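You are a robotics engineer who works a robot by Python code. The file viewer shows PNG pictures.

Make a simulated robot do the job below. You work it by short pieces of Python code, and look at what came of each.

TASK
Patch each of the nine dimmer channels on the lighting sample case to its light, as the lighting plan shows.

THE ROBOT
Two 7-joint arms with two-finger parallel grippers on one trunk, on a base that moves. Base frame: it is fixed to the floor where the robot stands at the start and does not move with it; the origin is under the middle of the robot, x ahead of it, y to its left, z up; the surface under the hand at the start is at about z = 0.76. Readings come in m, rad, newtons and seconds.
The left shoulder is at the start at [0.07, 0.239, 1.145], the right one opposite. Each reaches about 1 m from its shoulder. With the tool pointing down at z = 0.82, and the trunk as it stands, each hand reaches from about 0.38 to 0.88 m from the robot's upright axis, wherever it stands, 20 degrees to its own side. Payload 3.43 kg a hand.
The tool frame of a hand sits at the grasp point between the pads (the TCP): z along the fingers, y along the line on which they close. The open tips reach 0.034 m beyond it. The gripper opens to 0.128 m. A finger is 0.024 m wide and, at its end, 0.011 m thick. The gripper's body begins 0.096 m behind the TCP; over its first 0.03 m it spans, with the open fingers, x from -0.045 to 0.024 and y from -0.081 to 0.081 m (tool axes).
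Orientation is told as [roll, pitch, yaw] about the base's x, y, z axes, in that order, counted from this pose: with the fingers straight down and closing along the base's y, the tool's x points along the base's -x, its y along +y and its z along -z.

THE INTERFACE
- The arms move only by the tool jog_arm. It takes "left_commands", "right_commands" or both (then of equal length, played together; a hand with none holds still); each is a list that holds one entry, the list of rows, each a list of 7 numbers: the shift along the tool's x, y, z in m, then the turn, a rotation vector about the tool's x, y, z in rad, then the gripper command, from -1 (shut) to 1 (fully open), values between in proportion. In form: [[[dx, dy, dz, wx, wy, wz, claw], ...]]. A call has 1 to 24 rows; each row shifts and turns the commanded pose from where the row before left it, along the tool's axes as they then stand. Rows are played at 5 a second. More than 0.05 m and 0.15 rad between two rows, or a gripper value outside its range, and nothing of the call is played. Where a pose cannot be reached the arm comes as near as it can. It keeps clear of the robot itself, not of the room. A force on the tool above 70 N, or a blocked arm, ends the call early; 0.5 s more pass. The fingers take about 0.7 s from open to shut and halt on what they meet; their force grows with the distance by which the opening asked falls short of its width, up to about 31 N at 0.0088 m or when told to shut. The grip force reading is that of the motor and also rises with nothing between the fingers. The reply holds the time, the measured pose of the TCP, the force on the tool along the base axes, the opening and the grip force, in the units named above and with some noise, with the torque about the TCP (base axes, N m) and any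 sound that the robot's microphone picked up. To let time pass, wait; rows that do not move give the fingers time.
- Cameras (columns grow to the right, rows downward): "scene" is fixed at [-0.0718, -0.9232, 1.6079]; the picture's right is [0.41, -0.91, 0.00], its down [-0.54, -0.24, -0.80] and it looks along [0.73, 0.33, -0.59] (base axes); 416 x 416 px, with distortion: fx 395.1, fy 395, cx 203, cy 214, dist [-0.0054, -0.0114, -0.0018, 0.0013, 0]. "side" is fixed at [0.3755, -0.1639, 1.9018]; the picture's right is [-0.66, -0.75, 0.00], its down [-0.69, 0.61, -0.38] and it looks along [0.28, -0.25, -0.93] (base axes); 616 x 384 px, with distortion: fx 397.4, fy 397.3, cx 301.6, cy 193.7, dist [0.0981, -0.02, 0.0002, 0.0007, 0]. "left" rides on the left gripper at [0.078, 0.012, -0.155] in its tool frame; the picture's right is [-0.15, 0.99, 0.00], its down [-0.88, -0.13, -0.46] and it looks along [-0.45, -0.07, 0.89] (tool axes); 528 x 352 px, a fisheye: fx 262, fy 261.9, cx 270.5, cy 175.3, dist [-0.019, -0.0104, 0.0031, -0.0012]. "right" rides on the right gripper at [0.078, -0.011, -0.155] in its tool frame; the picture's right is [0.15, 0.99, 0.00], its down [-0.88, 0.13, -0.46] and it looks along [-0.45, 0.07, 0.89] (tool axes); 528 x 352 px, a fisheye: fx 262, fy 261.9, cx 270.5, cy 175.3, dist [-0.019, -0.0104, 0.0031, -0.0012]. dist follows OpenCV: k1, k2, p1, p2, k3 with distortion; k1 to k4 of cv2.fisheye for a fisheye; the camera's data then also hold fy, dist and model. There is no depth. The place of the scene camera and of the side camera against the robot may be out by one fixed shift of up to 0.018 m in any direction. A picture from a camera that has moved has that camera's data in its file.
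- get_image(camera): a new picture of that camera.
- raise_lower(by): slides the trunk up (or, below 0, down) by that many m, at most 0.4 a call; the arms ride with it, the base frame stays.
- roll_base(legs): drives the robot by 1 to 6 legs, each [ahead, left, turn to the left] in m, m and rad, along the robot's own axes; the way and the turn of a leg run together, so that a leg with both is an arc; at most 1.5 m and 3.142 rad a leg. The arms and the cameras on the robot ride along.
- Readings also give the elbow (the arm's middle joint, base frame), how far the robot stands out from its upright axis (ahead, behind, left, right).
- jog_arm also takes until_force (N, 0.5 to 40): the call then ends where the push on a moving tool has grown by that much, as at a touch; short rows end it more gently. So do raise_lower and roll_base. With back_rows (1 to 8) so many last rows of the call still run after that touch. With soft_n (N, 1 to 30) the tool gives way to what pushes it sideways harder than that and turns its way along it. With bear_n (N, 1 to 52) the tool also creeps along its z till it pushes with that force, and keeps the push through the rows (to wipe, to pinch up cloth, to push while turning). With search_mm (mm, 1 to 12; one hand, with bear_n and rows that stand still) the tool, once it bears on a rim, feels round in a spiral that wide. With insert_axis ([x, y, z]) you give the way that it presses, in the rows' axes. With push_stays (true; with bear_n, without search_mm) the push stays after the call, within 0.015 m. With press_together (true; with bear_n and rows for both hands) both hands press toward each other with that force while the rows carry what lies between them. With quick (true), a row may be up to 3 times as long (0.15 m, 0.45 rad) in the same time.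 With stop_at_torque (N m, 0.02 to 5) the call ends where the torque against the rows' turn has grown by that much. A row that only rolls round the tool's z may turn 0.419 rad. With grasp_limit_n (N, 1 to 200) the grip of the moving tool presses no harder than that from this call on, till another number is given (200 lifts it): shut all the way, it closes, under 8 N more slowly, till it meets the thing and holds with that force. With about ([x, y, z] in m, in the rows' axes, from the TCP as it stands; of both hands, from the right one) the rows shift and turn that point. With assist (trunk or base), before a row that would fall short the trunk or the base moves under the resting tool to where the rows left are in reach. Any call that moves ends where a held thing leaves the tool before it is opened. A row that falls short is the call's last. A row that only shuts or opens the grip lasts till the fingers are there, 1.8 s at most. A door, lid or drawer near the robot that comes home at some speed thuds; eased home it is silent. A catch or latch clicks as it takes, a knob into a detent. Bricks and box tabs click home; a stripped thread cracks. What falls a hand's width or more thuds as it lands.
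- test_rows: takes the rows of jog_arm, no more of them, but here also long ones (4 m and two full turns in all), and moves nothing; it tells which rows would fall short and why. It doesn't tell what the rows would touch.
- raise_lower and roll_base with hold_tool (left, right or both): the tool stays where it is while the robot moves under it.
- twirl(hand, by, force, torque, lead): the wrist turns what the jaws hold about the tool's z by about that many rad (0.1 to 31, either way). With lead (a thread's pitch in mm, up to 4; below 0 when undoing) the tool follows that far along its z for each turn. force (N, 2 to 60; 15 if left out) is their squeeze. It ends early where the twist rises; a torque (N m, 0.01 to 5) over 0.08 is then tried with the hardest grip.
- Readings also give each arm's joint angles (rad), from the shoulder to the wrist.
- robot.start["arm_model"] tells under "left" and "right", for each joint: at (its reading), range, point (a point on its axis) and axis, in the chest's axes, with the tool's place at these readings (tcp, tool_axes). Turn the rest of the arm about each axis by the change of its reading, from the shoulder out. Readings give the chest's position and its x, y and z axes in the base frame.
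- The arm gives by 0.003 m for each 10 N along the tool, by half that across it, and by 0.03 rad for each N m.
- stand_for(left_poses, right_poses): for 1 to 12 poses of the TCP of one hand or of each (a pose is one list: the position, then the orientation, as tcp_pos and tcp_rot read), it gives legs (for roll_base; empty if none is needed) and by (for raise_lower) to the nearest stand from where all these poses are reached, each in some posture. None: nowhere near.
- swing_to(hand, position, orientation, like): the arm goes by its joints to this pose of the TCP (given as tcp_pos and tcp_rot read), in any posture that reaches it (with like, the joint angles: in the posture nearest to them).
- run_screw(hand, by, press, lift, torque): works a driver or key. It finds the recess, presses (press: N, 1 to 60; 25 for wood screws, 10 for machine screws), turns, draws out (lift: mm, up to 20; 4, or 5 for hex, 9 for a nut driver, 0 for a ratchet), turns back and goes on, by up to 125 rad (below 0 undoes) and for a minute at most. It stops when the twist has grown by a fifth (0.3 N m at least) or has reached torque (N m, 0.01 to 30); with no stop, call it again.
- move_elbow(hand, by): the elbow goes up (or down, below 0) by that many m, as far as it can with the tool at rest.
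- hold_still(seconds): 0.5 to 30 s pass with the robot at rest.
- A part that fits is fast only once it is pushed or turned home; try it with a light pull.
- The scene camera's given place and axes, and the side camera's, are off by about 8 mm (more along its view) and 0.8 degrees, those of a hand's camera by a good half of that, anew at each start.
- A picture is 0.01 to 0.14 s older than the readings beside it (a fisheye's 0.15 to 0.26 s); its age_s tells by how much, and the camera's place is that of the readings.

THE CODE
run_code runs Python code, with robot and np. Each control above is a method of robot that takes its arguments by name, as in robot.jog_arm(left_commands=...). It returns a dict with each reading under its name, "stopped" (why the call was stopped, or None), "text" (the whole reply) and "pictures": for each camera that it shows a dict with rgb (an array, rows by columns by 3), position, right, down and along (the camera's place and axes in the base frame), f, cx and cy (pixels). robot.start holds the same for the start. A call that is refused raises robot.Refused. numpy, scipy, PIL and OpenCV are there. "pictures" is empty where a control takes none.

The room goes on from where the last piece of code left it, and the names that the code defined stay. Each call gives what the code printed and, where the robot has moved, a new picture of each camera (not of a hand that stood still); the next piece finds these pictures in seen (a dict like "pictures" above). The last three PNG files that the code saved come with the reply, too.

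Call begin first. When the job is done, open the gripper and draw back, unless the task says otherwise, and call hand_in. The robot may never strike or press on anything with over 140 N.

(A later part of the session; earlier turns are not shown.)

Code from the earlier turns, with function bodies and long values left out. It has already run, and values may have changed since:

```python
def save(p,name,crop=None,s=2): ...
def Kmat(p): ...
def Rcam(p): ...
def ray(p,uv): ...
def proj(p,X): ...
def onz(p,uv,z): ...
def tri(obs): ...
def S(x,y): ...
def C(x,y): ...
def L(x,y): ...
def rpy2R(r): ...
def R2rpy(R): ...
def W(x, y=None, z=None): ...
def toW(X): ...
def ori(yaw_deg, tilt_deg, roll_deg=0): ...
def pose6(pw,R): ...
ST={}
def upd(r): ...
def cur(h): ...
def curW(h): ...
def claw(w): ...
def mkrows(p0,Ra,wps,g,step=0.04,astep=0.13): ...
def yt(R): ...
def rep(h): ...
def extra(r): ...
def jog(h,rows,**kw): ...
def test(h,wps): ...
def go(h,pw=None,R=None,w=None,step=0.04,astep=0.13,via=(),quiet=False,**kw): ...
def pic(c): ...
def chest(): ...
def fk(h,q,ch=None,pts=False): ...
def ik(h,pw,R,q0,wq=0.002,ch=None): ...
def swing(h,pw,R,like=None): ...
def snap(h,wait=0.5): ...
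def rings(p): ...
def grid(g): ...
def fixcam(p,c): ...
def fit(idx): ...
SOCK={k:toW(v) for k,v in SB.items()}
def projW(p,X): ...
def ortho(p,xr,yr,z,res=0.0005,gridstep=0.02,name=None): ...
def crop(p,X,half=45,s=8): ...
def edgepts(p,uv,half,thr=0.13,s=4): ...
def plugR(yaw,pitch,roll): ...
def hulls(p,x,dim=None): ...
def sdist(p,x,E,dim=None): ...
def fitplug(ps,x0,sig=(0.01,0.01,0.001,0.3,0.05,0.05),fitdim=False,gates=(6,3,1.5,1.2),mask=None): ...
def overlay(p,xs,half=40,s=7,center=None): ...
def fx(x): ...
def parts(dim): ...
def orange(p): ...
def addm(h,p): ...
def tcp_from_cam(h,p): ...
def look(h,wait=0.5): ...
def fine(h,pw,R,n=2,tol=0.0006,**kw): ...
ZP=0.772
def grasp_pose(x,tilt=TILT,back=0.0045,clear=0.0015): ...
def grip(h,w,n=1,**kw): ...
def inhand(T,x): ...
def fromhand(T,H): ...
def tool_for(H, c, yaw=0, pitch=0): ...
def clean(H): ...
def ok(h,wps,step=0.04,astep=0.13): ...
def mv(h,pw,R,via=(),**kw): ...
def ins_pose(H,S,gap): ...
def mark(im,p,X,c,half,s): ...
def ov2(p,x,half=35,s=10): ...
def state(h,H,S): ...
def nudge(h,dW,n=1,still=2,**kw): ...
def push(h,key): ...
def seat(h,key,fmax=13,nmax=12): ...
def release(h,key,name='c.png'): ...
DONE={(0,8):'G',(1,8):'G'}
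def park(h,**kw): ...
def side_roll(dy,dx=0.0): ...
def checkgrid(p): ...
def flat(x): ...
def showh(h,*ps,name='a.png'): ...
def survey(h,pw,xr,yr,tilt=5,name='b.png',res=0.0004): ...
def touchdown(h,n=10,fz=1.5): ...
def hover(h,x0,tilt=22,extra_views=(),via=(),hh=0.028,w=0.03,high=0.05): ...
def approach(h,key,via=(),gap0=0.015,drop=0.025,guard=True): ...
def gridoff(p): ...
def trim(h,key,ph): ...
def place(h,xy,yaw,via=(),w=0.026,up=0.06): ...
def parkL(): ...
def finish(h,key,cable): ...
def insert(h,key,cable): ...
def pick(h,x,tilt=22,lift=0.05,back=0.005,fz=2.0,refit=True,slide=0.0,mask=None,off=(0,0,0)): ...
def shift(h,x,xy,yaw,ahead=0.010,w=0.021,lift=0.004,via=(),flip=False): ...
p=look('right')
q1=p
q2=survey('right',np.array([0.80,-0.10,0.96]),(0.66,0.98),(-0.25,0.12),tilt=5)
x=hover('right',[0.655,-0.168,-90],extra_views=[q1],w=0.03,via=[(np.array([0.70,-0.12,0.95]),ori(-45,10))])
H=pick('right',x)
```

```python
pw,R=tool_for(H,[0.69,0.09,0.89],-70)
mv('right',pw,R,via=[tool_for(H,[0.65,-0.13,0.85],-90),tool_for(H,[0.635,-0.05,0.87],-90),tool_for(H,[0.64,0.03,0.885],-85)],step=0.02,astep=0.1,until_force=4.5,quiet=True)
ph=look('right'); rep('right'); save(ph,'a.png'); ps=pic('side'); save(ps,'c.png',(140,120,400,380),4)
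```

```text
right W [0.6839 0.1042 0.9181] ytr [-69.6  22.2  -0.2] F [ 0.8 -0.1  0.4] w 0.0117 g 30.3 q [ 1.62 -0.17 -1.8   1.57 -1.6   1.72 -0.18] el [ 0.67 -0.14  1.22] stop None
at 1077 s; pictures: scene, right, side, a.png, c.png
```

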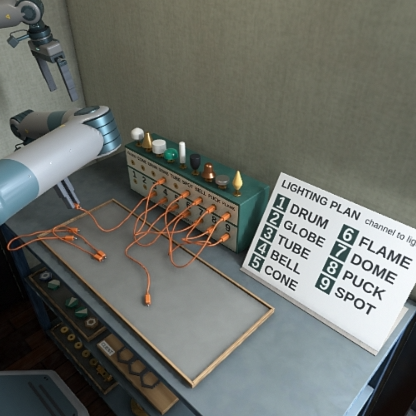

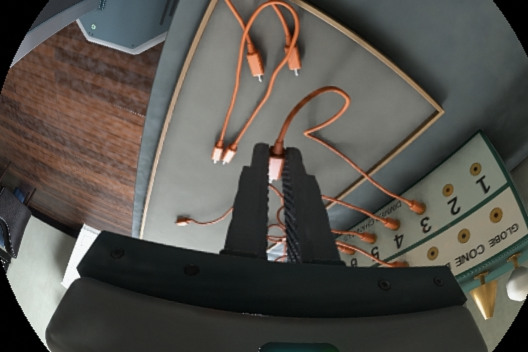

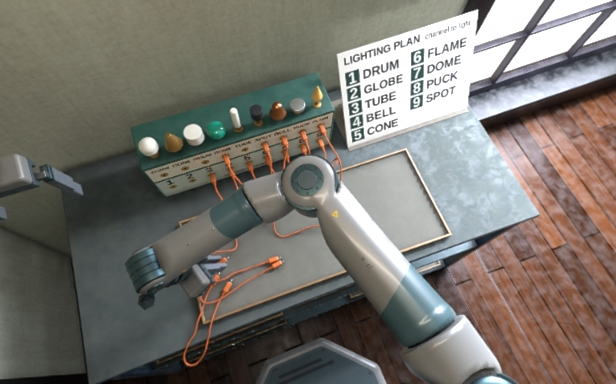

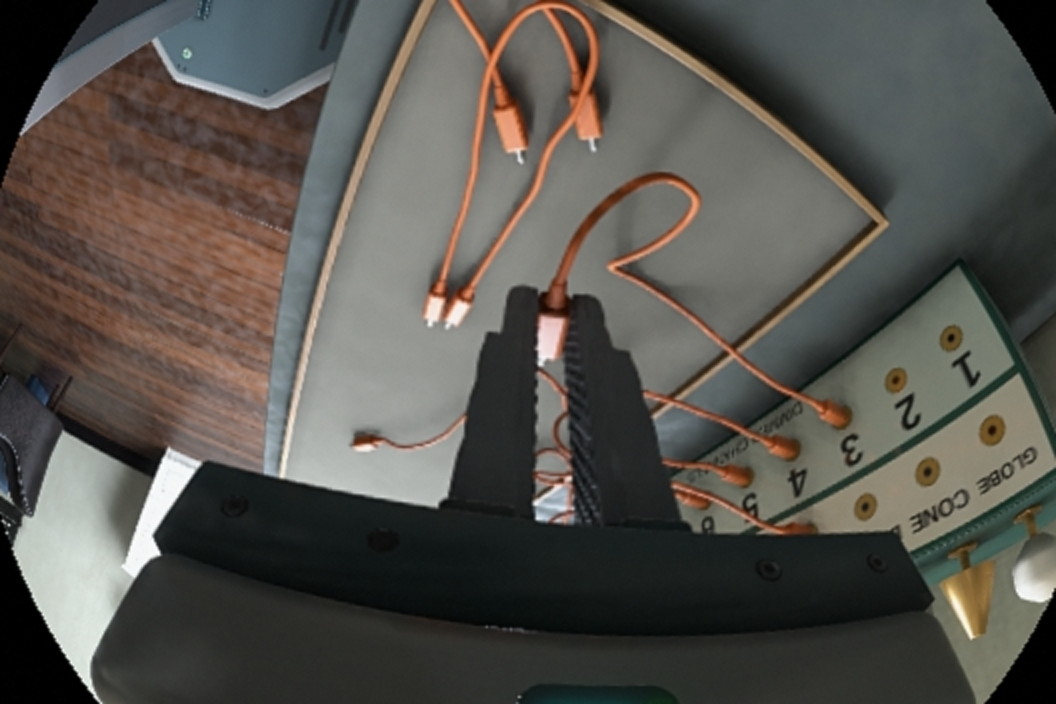

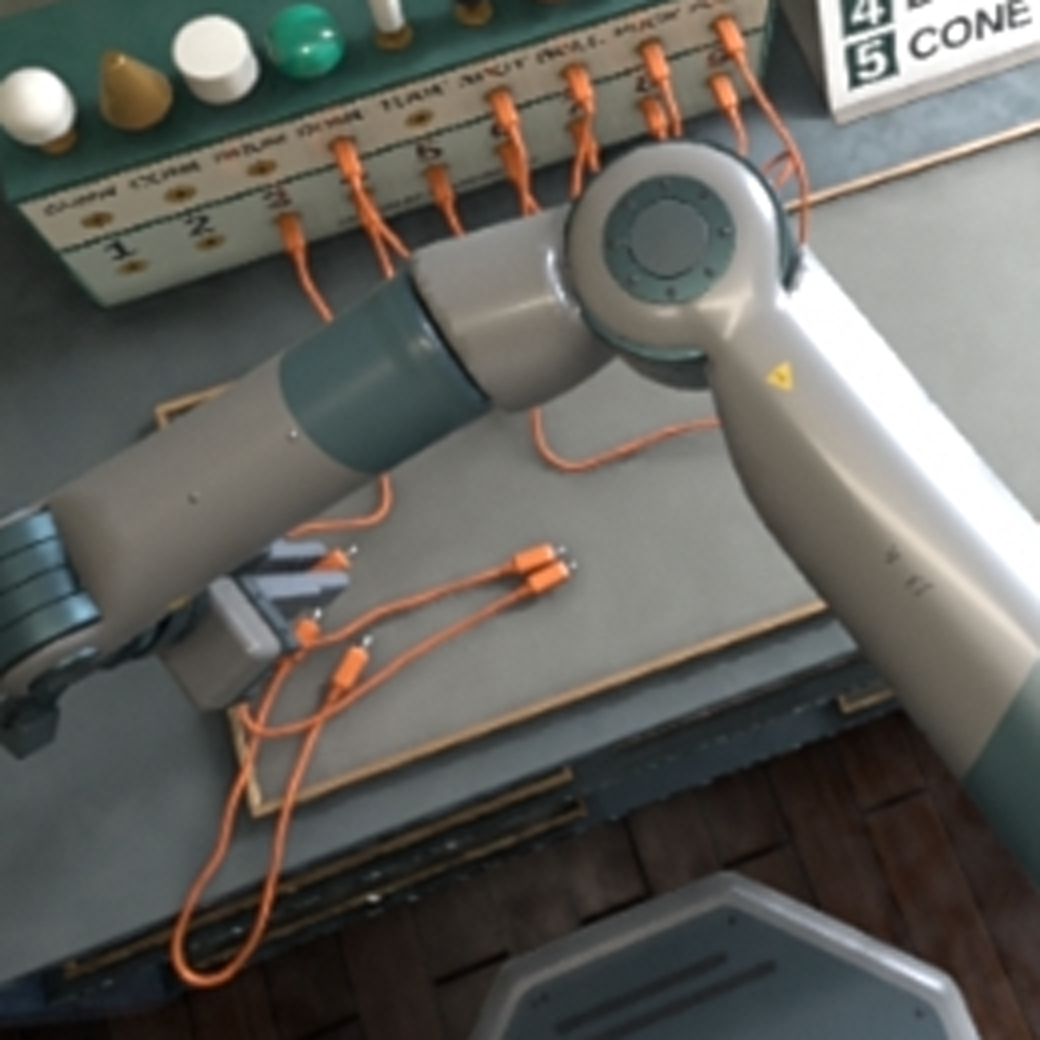

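```python
ph=approach('right',(1,5),via=[tool_for(H,[0.75,0.04,0.93],-40),tool_for(H,[0.83,-0.02,0.945],-12),tool_for(H,[0.905,-0.058,0.94],0)]); showh('right',ph)
```

```text
right W [ 0.9331 -0.0611  0.9242] ytr [ 0.3 21.9  0.2] F [-0.5  1.   0. ] w 0.0117 g 31.2 q [ 1.64  0.31 -1.83  1.46 -1.86  1.19 -1.88] el [ 0.68 -0.35  1.22] stop None
grid check n 4 dy,dz mm [-0.9 -0.1]
   tip-socket mm [-3.3 -0.5 -0.7]
at 1093 s; pictures: scene, right, side, a.png
```

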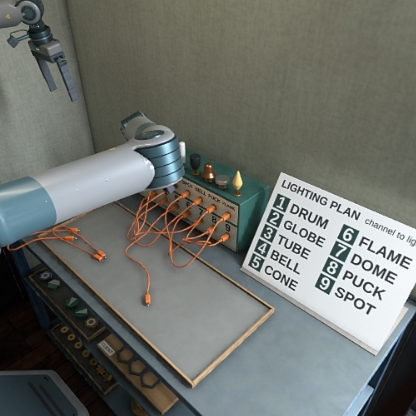

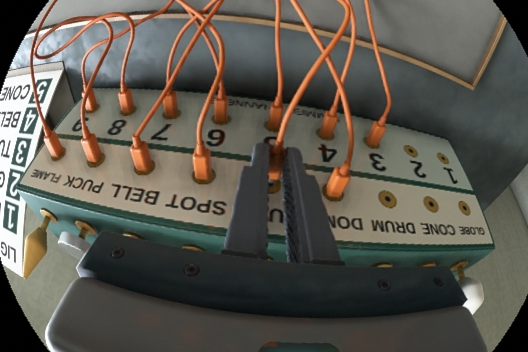

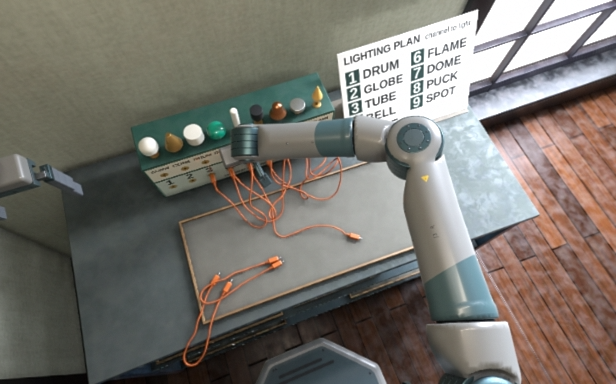

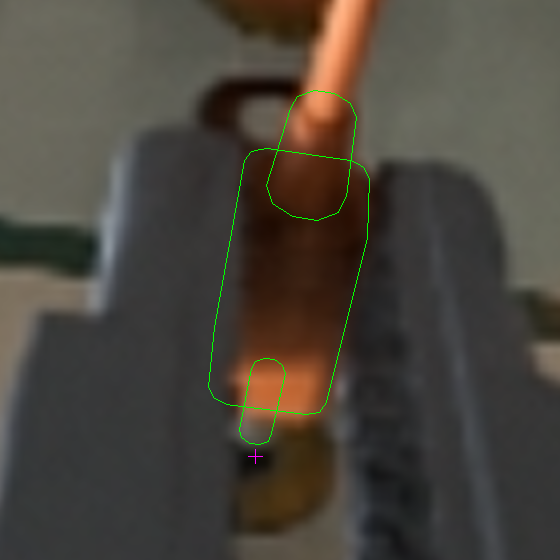

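```python
r=insert('right',(1,5),'C'); print(r,DONE)
```

```text
>> stopped in row 4 (right hand): the force on the tool changed by as much as was asked; the commanded pose now lies on the row's line, as far along as the tool got
   tip-socket mm [-0.1 -0.6  0.5] F [-0.3  0.2 -0.1] Tq [ 0.01 -0.03 -0.02] w 0.0117
   tip-socket mm [-0.2  0.3 -0.1] F [-0.5  1.4  0. ] Tq [0.04 0.01 0.07] w 0.0117
   tip-socket mm [ 2.3 -1.4 -0.3] F [-1.2  1.9  0.3] Tq [0.04 0.06 0.05] w 0.0117
   tip-socket mm [ 1.8 -0.3  0.5] F [-3.2  1.8  0.9] Tq [0.04 0.07 0.07] w 0.0117
   tip-socket mm [ 3.  -1.2 -0.8] F [-4.7  1.3 -1.2] Tq [-0.    0.17  0.04] w 0.0117
   tip-socket mm [ 3.4 -0.8 -1.2] F [-6.5 -1.6  1.9] Tq [-0.04  0.18 -0.03] w 0.0117
   tip-socket mm [ 3.9 -1.   1. ] F [-9.3  0.4  1.1] Tq [ 0.02  0.2  -0.03] w 0.0117
   tip-socket mm [ 5.  -0.1 -0.8] F [-11.   -0.2   2. ] Tq [-0.01  0.25 -0.03] w 0.0117
   tip-socket mm [ 7.4 -1.1 -0.4] F [-8.1  0.3 -0.1] Tq [0.05 0.29 0.02] w 0.0117
  >> heard: snap
   tip-socket mm [ 8.4 -0.5  0.3] F [-8.   1.3  0.3] Tq [-0.01  0.23  0.01] w 0.0117
   tip-socket mm [ 8.5 -1.3 -0.6] F [-12.7  -1.2   0.3] Tq [-0.03  0.31 -0.05] w 0.0117
   tip-socket mm [ 8.4 -0.7 -0.5] F [-16.2  -0.5   0.4] Tq [ 0.01  0.38 -0.02] w 0.0117
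  seated plug [ 1.  -1.6  0. ] [ -1.2   8.8 -14.5] 0.42
True {(0, 8): 'G', (1, 8): 'G', (0, 9): 'I', (0, 6): 'B', (1, 9): 'B', (0, 7): 'H', (1, 6): 'I', (0, 4): 'A', (1, 7): 'A', (0, 3): 'C', (0, 5): 'D', (1, 4): 'H', (1, 5): 'C'}
at 1113 s; pictures: scene, right, side, c.png
```

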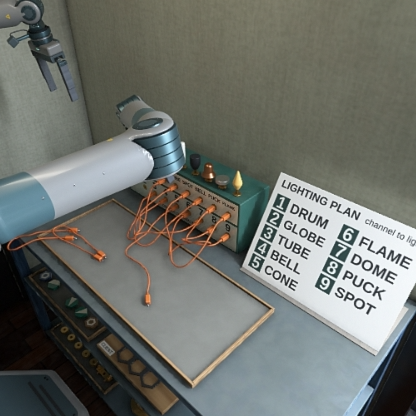

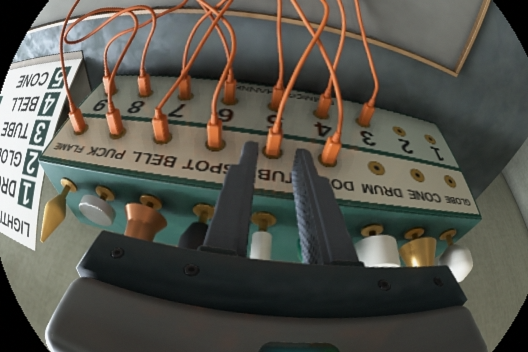

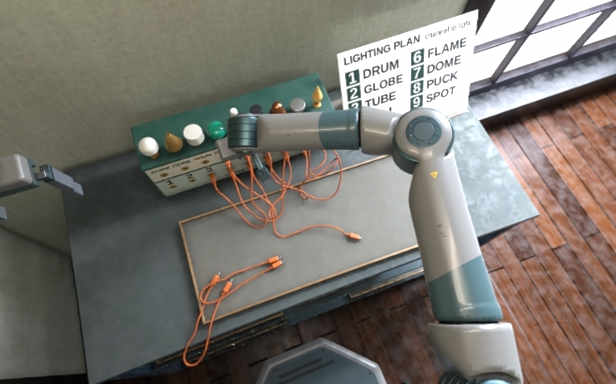

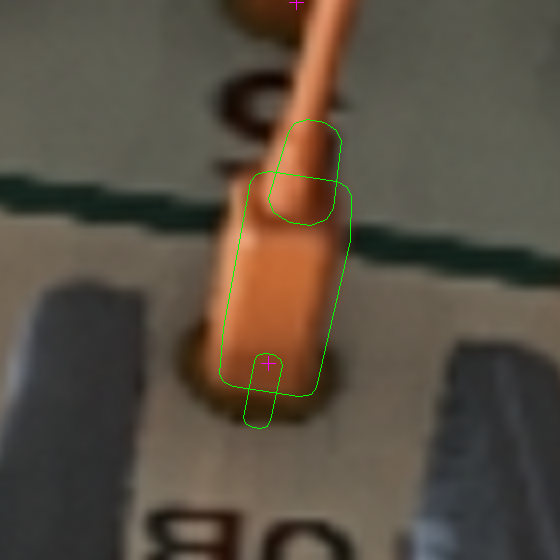

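```python
go('right',curW('right')+[-0.06,0,0.05],step=0.02,quiet=True)
q=survey('right',np.array([0.72,0.06,0.93]),(0.52,0.90),(-0.14,0.32),tilt=5,res=0.0005)
save(q,'a.png')
```

```text
right W [0.7202 0.0613 0.931 ] ytr [-0.1  5.2  0.2] F [-0.  -0.2  0.2] w 0.1272 g 0.2 q [ 1.65  0.14 -1.76  1.77 -1.62  1.38 -1.48] el [ 0.68 -0.28  1.23] stop None
at 1117 s; pictures: scene, right, side, b.png, a.png
```

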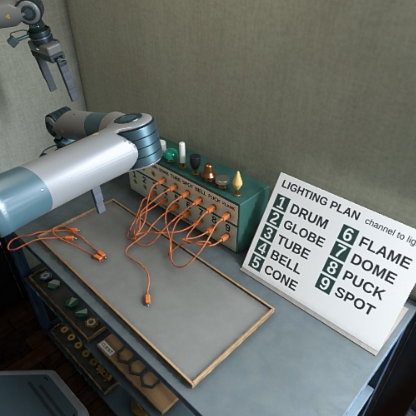

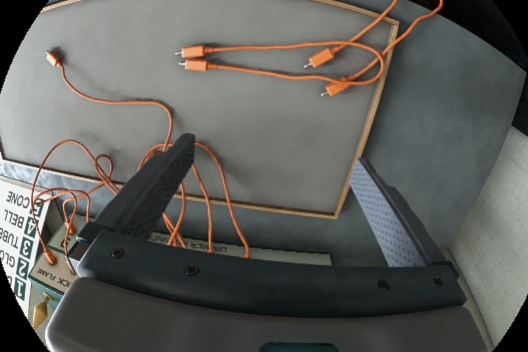

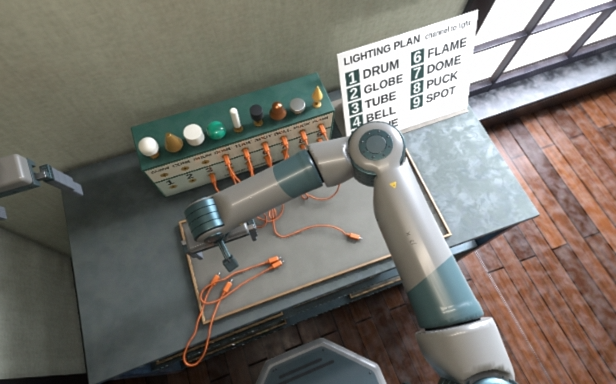

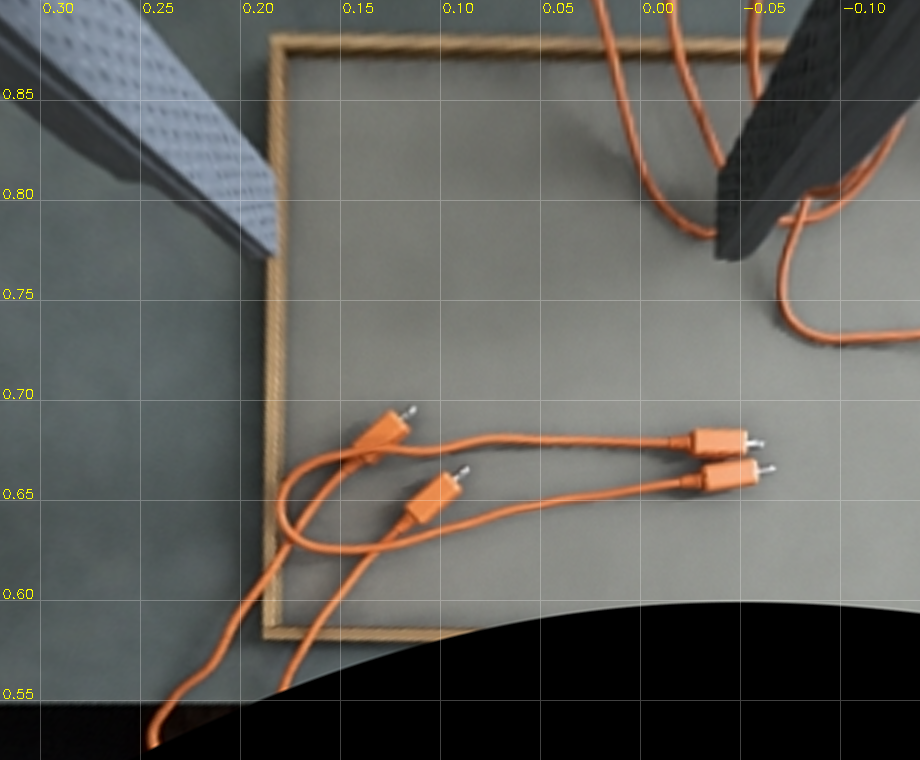

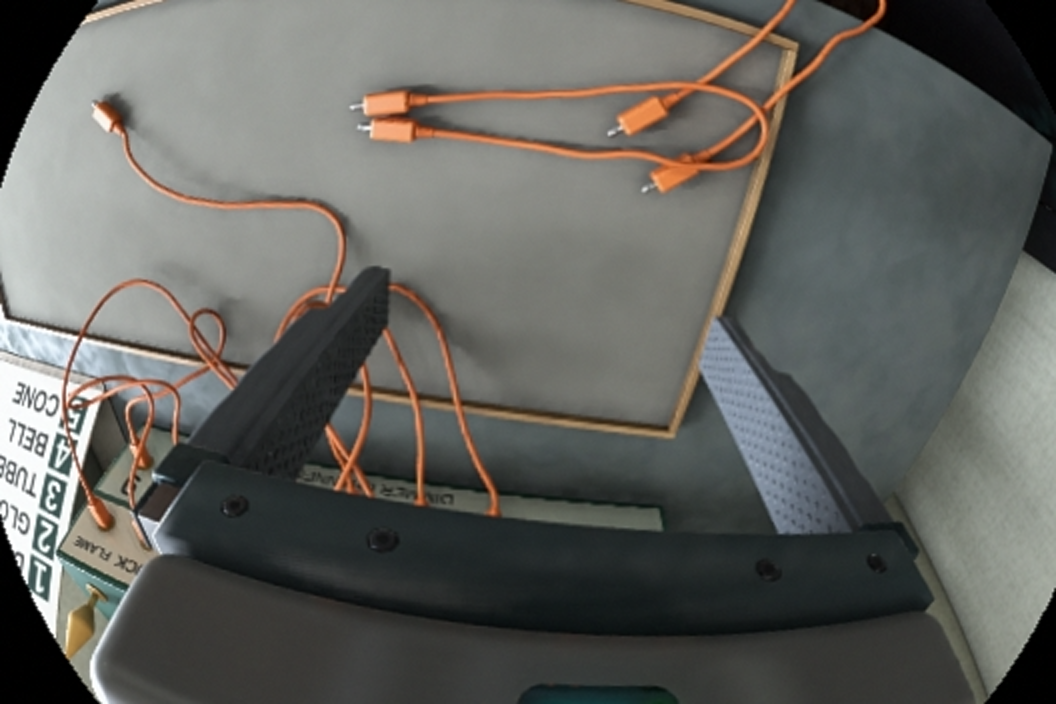

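```python
h='right'; R=ori(-90,0); c=np.array([0.6795,0.030,0.805])
mv(h,c+[0,0,0.015],R,via=[(c+[0,0,0.08],R)],w=0.018,quiet=True); p=look(h); rep(h)
ortho(p,(0.62,0.74),(-0.06,0.12),0.768,0.00025,0.01,'b.png')
```

```text
right W [0.6799 0.0289 0.8206] ytr [-89.9   0.2   0.1] F [-0.3 -0.4 -0.2] w 0.0186 g 0.0 q [ 1.47  0.19 -1.84  1.82 -1.75  1.32  0.11] el [ 0.68 -0.3   1.15] stop None
at 1122 s; pictures: scene, right, side, b.png
```

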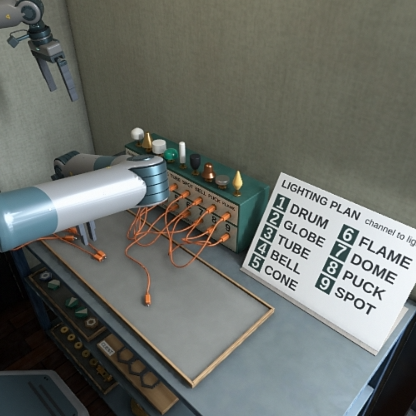

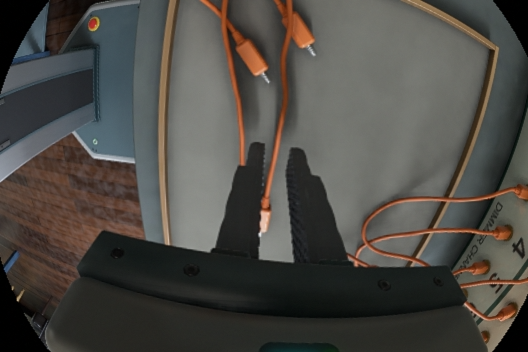

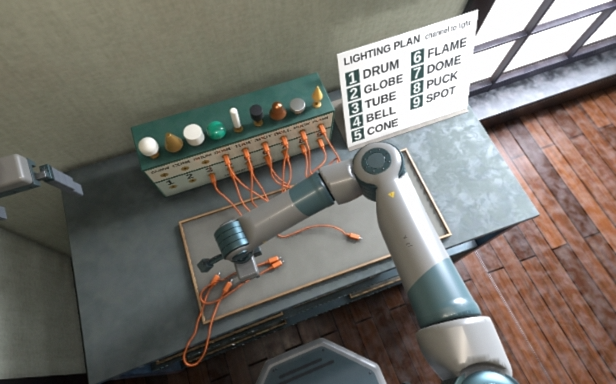

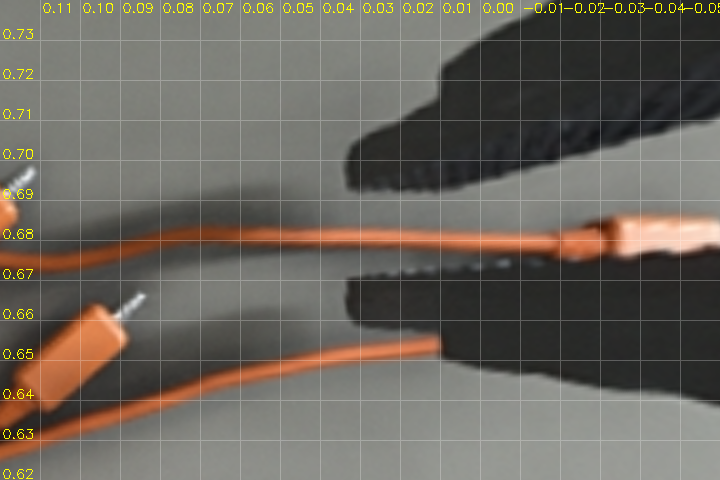

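```python
c=np.array([0.681,0.029,0.805])
go(h,c,R,step=0.004,until_force=3.5,quiet=True); touchdown(h,6); grip(h,0); rep(h)
assert ST[h+'_gripper_width']>0.0015
z=curW(h)[2]
mv(h,np.array([0.712,0.035,z+0.003]),ori(-72,0),via=[(curW(h)+[0,0,0.003],R)],step=0.008,astep=0.08,until_force=4.5,quiet=True)
grip(h,0.018); go(h,curW(h)+[0,0,0.06],step=0.015,quiet=True)
p=look(h); rep(h); ortho(p,(0.58,0.82),(-0.12,0.22),ZP,0.0004,0.02,'b.png'); q1=p
```

```text
right W [0.6809 0.029  0.8015] ytr [-89.8  -0.   -0.3] F [-0.5 -0.4  3. ] w 0.0185 g 0.1 q [ 1.44  0.19 -1.86  1.79 -1.78  1.3   0.09] el [ 0.68 -0.3   1.13] stop None
right W [0.6822 0.0285 0.8005] ytr [-90.   -0.3   0.3] F [ 1.6 -0.   5.7] w 0.0027 g 31.0 q [ 1.44  0.19 -1.86  1.8  -1.78  1.3   0.1 ] el [ 0.68 -0.3   1.14] stop None
right W [0.7127 0.0352 0.8636] ytr [-72.3   0.2  -0.5] F [ 0.3 -0.1  0.7] w 0.0178 g 0.0 q [ 1.53  0.18 -1.8   1.74 -1.65  1.35 -0.29] el [ 0.68 -0.29  1.18] stop None
at 1131 s; pictures: scene, right, side, b.png
```

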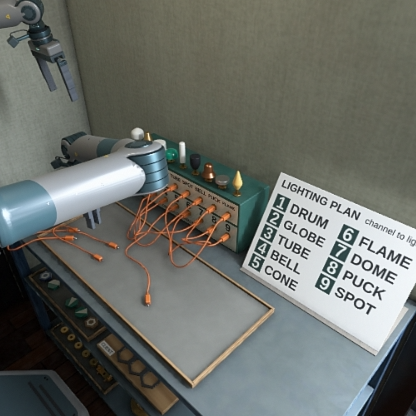

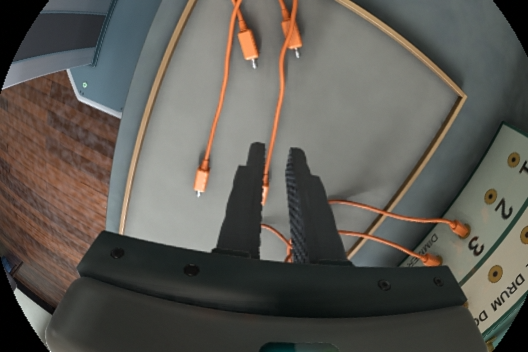

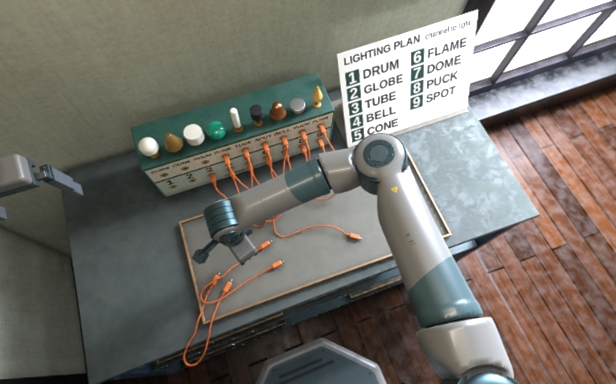

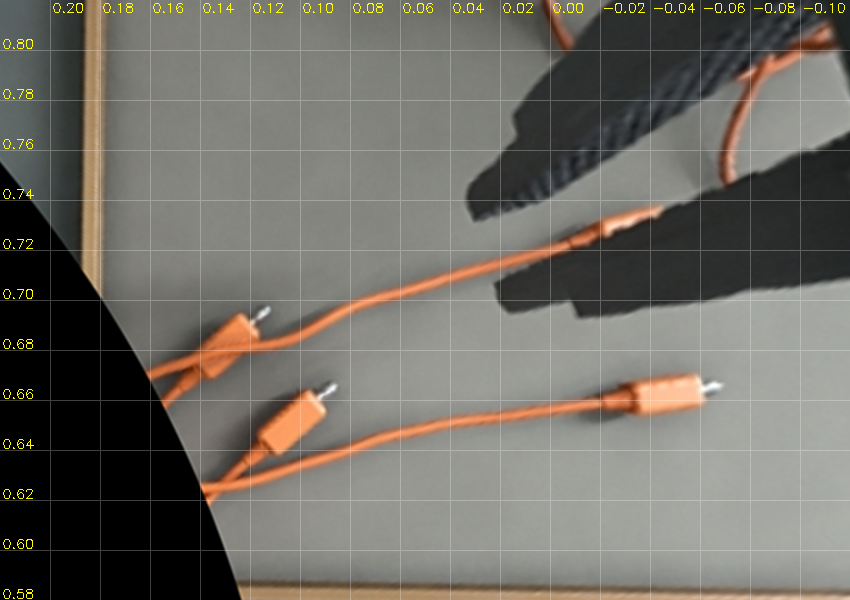

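```python
x=hover('right',[0.729,-0.031,-75],w=0.028)
```

```text
right W [ 0.7233 -0.0134  0.8321] ytr [-74.8  22.   -0.2] F [-0.2  0.2 -0.6] w 0.0278 g 0.1 q [ 1.56  0.06 -1.98  1.66 -1.7   1.54 -0.18] el [ 0.68 -0.24  1.19] stop None
rear view [ 0.7271 -0.0299  0.772 ] ypr [-76.5   0.   -0. ] 0.52 [150]
at 1133 s; pictures: scene, right, side, a.png
```

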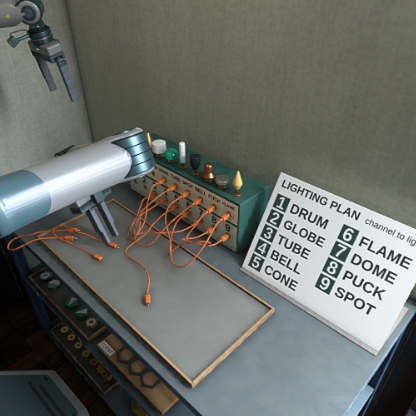

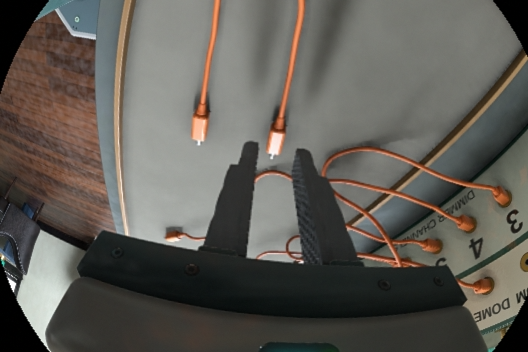

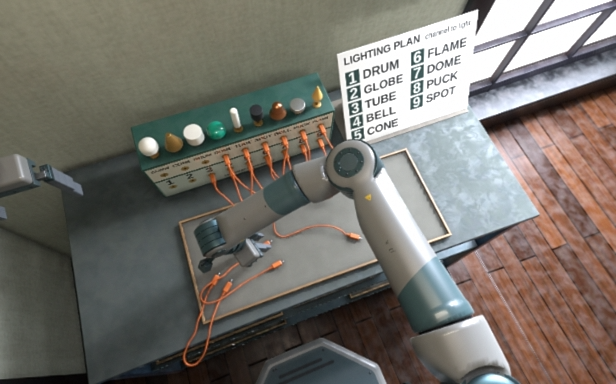

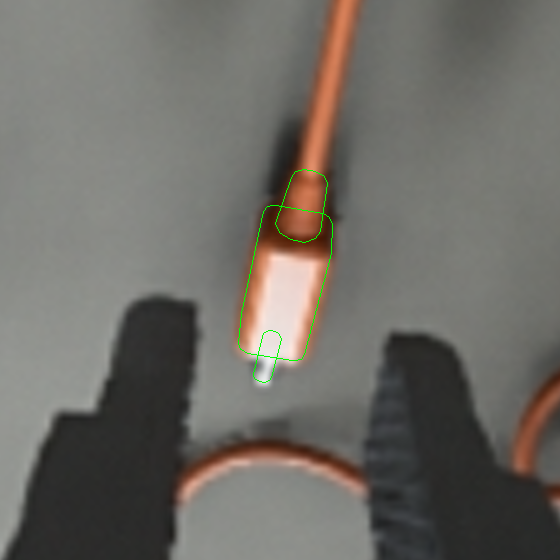

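```python
H=pick('right',x)
pw,R=ins_pose(H,SOCK[(0,1)],-0.012); print(pw)
```

```text
right W [ 0.7254 -0.0151  0.803 ] ytr [-76.7  21.8   0.2] F [1.5 0.5 2.3] w 0.0276 g 0.0 q [ 1.51  0.05 -2.    1.62 -1.74  1.51 -0.16] el [ 0.68 -0.24  1.17] stop None
  steps 6 z over nominal mm 1.0
  low view [ 0.7287 -0.0298  0.773 ] ypr [-76.3   0.   -0. ] 0.52 [152]
  in hand [-0.0028 -0.0003  0.0334]
right W [ 0.7256 -0.0143  0.8045] ytr [-76.7  22.1   0. ] F [-1.2 -0.1  3.6] w 0.0119 g 30.8 q [ 1.51  0.05 -2.    1.62 -1.73  1.52 -0.16] el [ 0.68 -0.24  1.17] stop None
right W [ 0.7246 -0.0161  0.8523] ytr [-76.1  22.1   0. ] F [-0.   0.9  0. ] w 0.0119 g 30.9 q [ 1.58  0.07 -1.96  1.68 -1.67  1.56 -0.17] el [ 0.68 -0.24  1.2 ] stop None
[0.9487 0.1676 0.8446]
at 1143 s; pictures: scene, right, side, b.png
```

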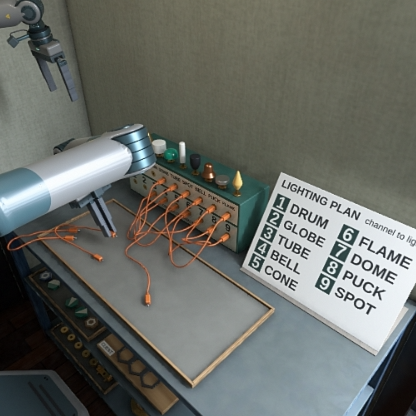

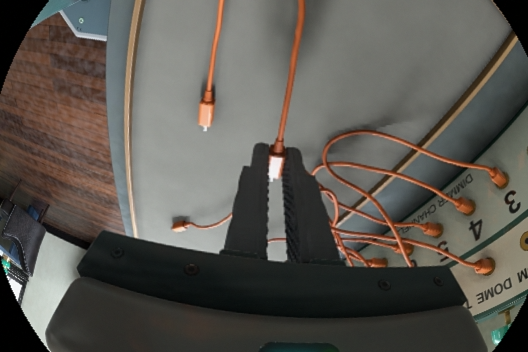

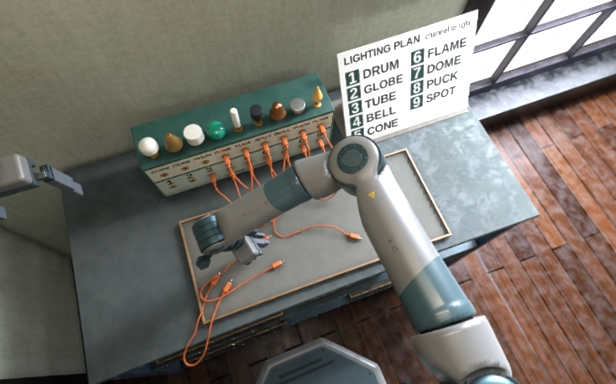

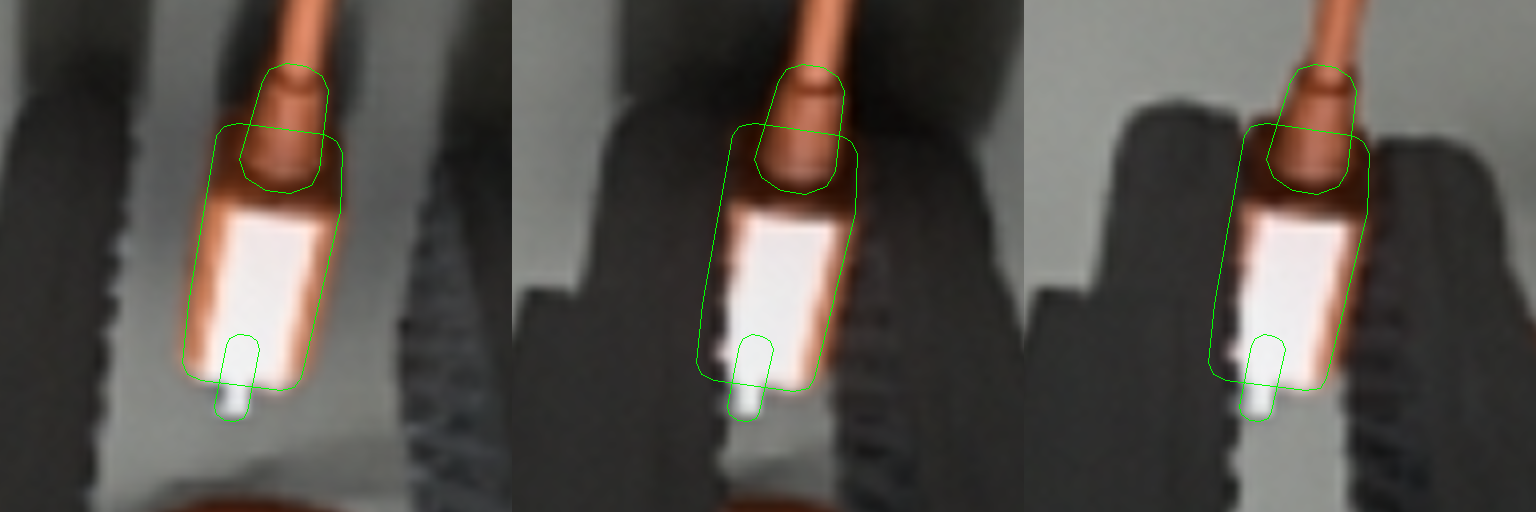

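```python
ph=approach('right',(0,1),via=[tool_for(H,[0.745,-0.01,0.87],-68),tool_for(H,[0.80,0.05,0.88],-42),tool_for(H,[0.86,0.12,0.87],-16),tool_for(H,[0.90,0.16,0.85],0)]); showh('right',ph)
```

```text
right W [0.9323 0.167  0.844 ] ytr [ 0.5 21.7  0.3] F [0.  0.  0.4] w 0.0119 g 30.5 q [ 1.47 -0.26 -1.91  0.79 -1.79  1.11 -1.94] el [ 0.66 -0.11  1.16] stop None
grid check n 1 dy,dz mm [-0.3 -1.1]
   tip-socket mm [-4.5 -0.2 -0.7]
at 1160 s; pictures: scene, right, side, a.png
```

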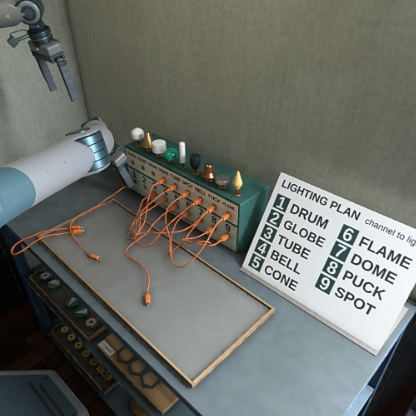

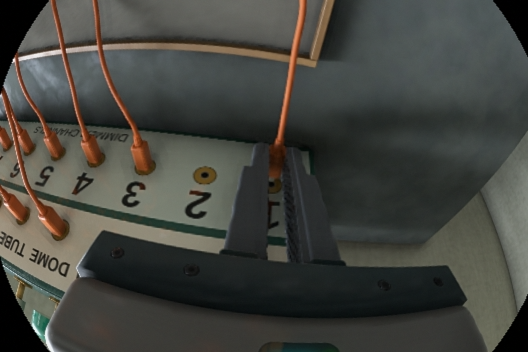

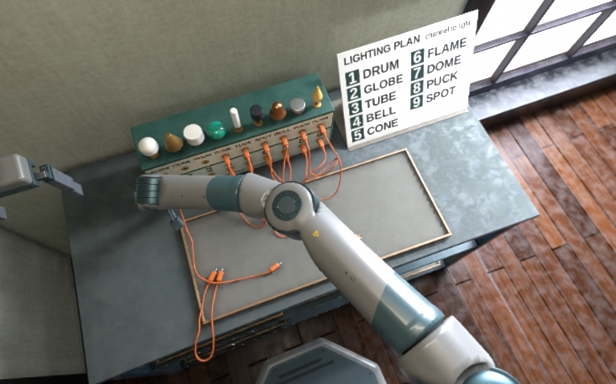

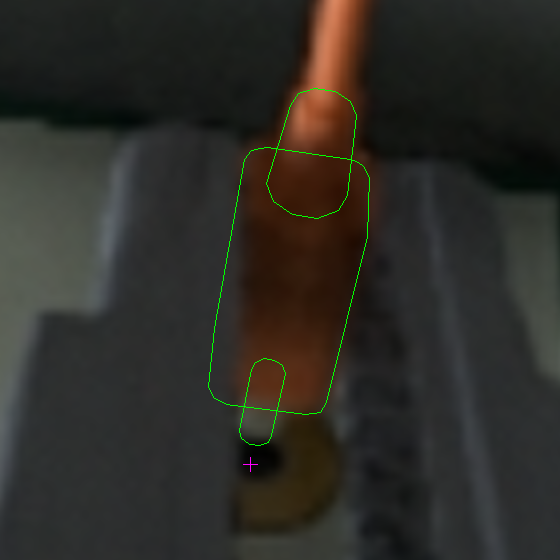

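```python
nudge('right',[0,0.0005,0],still=2)
r=insert('right',(0,1),'E'); print(r)
```

```text
>> stopped in row 6 (right hand): the force on the tool changed by as much as was asked; the commanded pose now lies on the row's line, as far along as the tool got
   tip-socket mm [ 1.2 -1.6  0.2] F [0.3 0.  0.8] Tq [ 0.02 -0.05  0.01] w 0.0119
   tip-socket mm [ 0.6  0.1 -0.9] F [-2.  -0.6  1.4] Tq [-0.05  0.   -0.05] w 0.0119
   tip-socket mm [ 0.9  0.1 -1. ] F [-4.1 -1.   2.4] Tq [-0.    0.01 -0.05] w 0.0119
   tip-socket mm [ 2.7 -0.7 -0.1] F [-3.8 -0.4  1.6] Tq [-0.04  0.07  0.  ] w 0.0119
   tip-socket mm [ 4.1 -1.2  1.1] F [-5.2 -0.5  1.5] Tq [-0.06  0.07 -0.01] w 0.0119
   tip-socket mm [ 5.2  0.3 -0.1] F [-7.6 -3.5  2.3] Tq [-0.13  0.17 -0.13] w 0.0119
   tip-socket mm [ 5.8  0.3 -0.1] F [-8.9 -2.   0.8] Tq [-0.05  0.21 -0.09] w 0.0119
   tip-socket mm [ 6.9 -0.2 -0.3] F [-9.5 -2.2 -0.3] Tq [-0.1   0.26 -0.08] w 0.0119
   tip-socket mm [ 8.9 -1.4  0.4] F [-7.2 -2.  -1.3] Tq [-0.06  0.27 -0.07] w 0.0119
  >> heard: snap
   tip-socket mm [ 9.8 -0.2 -0.5] F [-8.1 -0.4 -1.2] Tq [-0.02  0.25 -0.02] w 0.0119
   tip-socket mm [10.  -0.3 -0.5] F [-9.3 -0.8 -1. ] Tq [ 0.    0.28 -0.03] w 0.0119
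   tip-socket mm [10.8 -0.3 -0.7] F [-14.5  -1.1   0.3] Tq [-0.02  0.36 -0.03] w 0.0119
  seated plug [-2.6 -0.5 -0. ] [ 0.8  0.  -2.6] 0.26
True
at 1181 s; pictures: scene, right, side, c.png
```

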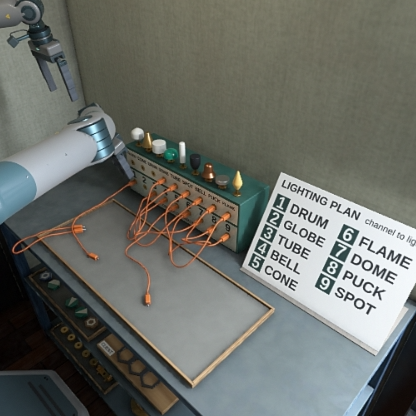

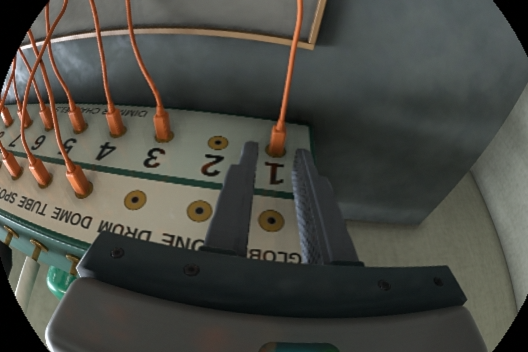

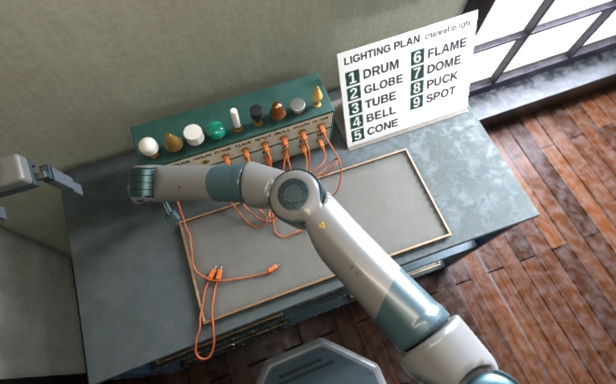

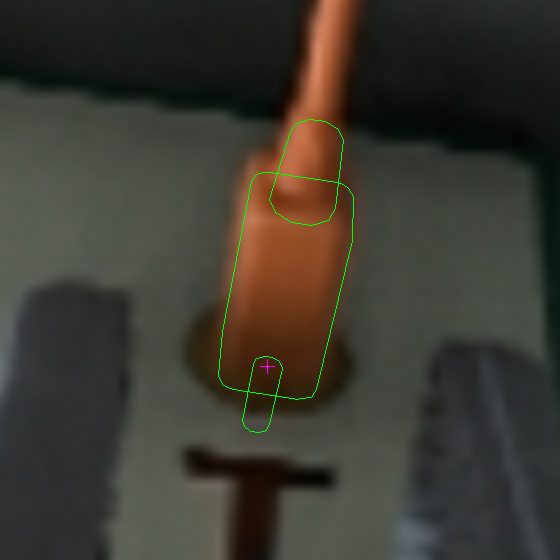

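```python
go('right',curW('right')+[-0.07,-0.01,0.05],step=0.02,quiet=True)
q=survey('right',np.array([0.70,0.06,0.92]),(0.50,0.90),(-0.14,0.30),tilt=5,res=0.0005)
save(q,'a.png')
```

```text
right W [0.7004 0.0602 0.9201] ytr [-0.   4.9 -0.2] F [-0.7  0.1  0.2] w 0.1278 g 0.0 q [ 1.66  0.12 -1.82  1.82 -1.63  1.33 -1.42] el [ 0.68 -0.27  1.24] stop None
at 1185 s; pictures: scene, right, side, b.png, a.png
```

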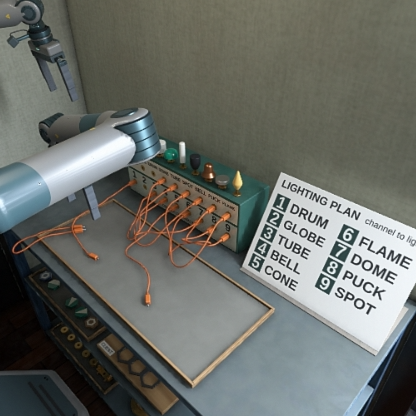

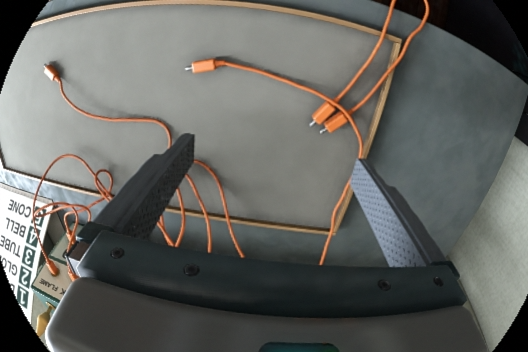

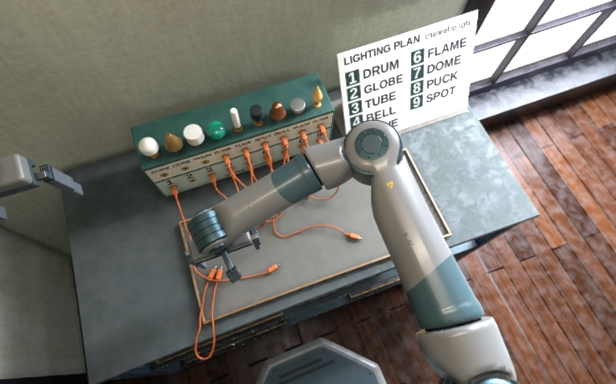

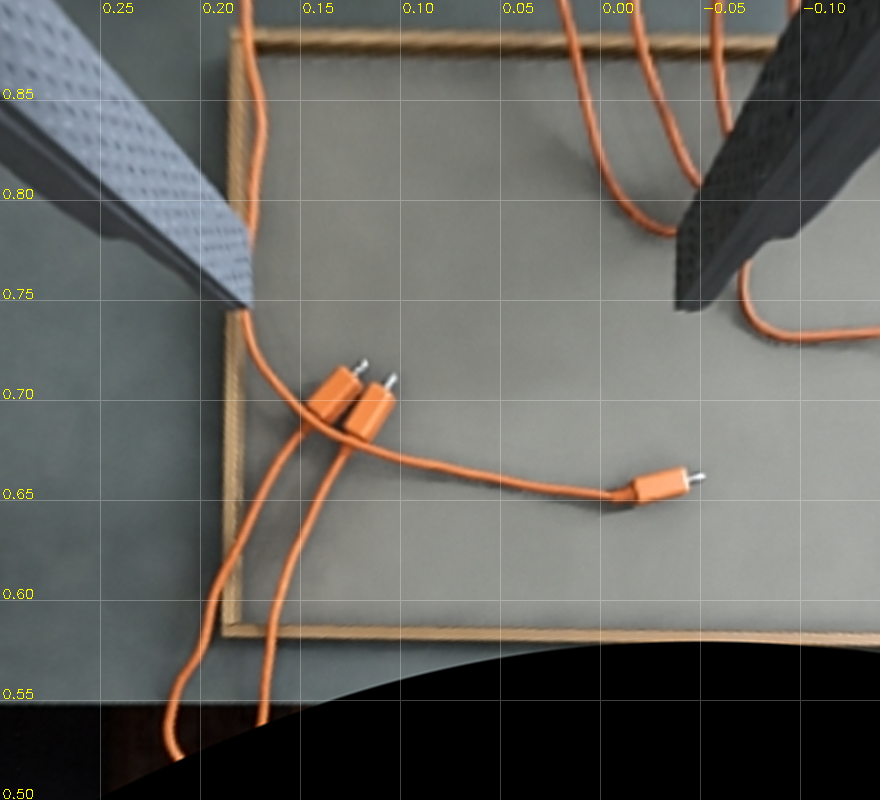

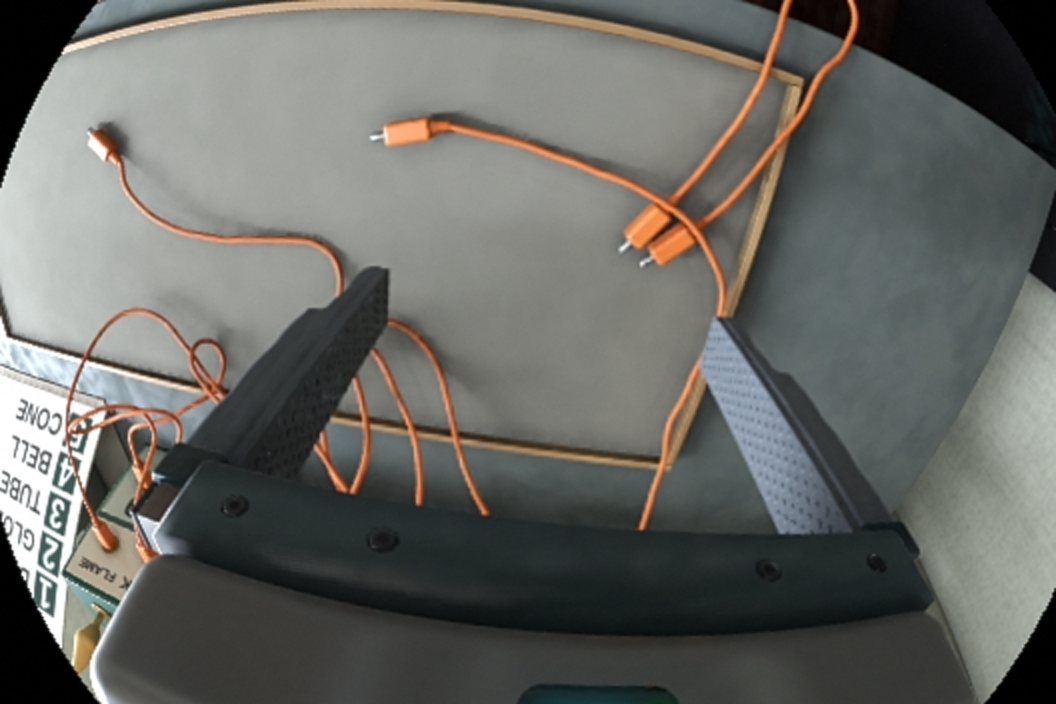

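```python
x=hover('right',[0.658,-0.031,-80],extra_views=[q],w=0.03)
H=pick('right',x)
```

```text
right W [ 0.6561 -0.013   0.8325] ytr [-79.9  22.    0.1] F [-0.6 -0.1  0.6] w 0.0308 g 0.0 q [ 1.59  0.04 -2.01  1.84 -1.65  1.52  0.09] el [ 0.68 -0.23  1.19] stop None
rear view [ 0.6561 -0.0277  0.772 ] ypr [-78.2  -0.   -0. ] 0.67 [164]
all views [ 0.6559 -0.0266  0.7755] ypr [-77.4   5.4  -6.5] 0.39 [144, 154]
right W [ 0.6539 -0.0132  0.803 ] ytr [-78.3  22.2   0. ] F [ 0.4 -0.7  5. ] w 0.0305 g 0.1 q [ 1.54  0.02 -2.05  1.81 -1.7   1.5   0.07] el [ 0.69 -0.22  1.18] stop None
  steps 5 z over nominal mm 1.0
  low view [ 0.6571 -0.0281  0.773 ] ypr [-77.8   0.   -0. ] 0.57 [155]
  in hand [-0.0028  0.0001  0.0335]
right W [ 0.6534 -0.0127  0.8022] ytr [-78.3  22.2   0. ] F [-0.3  0.5  5.2] w 0.012 g 31.2 q [ 1.54  0.02 -2.05  1.81 -1.7   1.5   0.07] el [ 0.68 -0.23  1.17] stop None
right W [ 0.6517 -0.0118  0.8516] ytr [-77.8  21.6  -0. ] F [-0.6  0.2  0.6] w 0.012 g 30.6 q [ 1.62  0.04 -1.98  1.88 -1.63  1.54  0.07] el [ 0.69 -0.24  1.21] stop None
at 1199 s; pictures: scene, right, side, a.png, b.png
```

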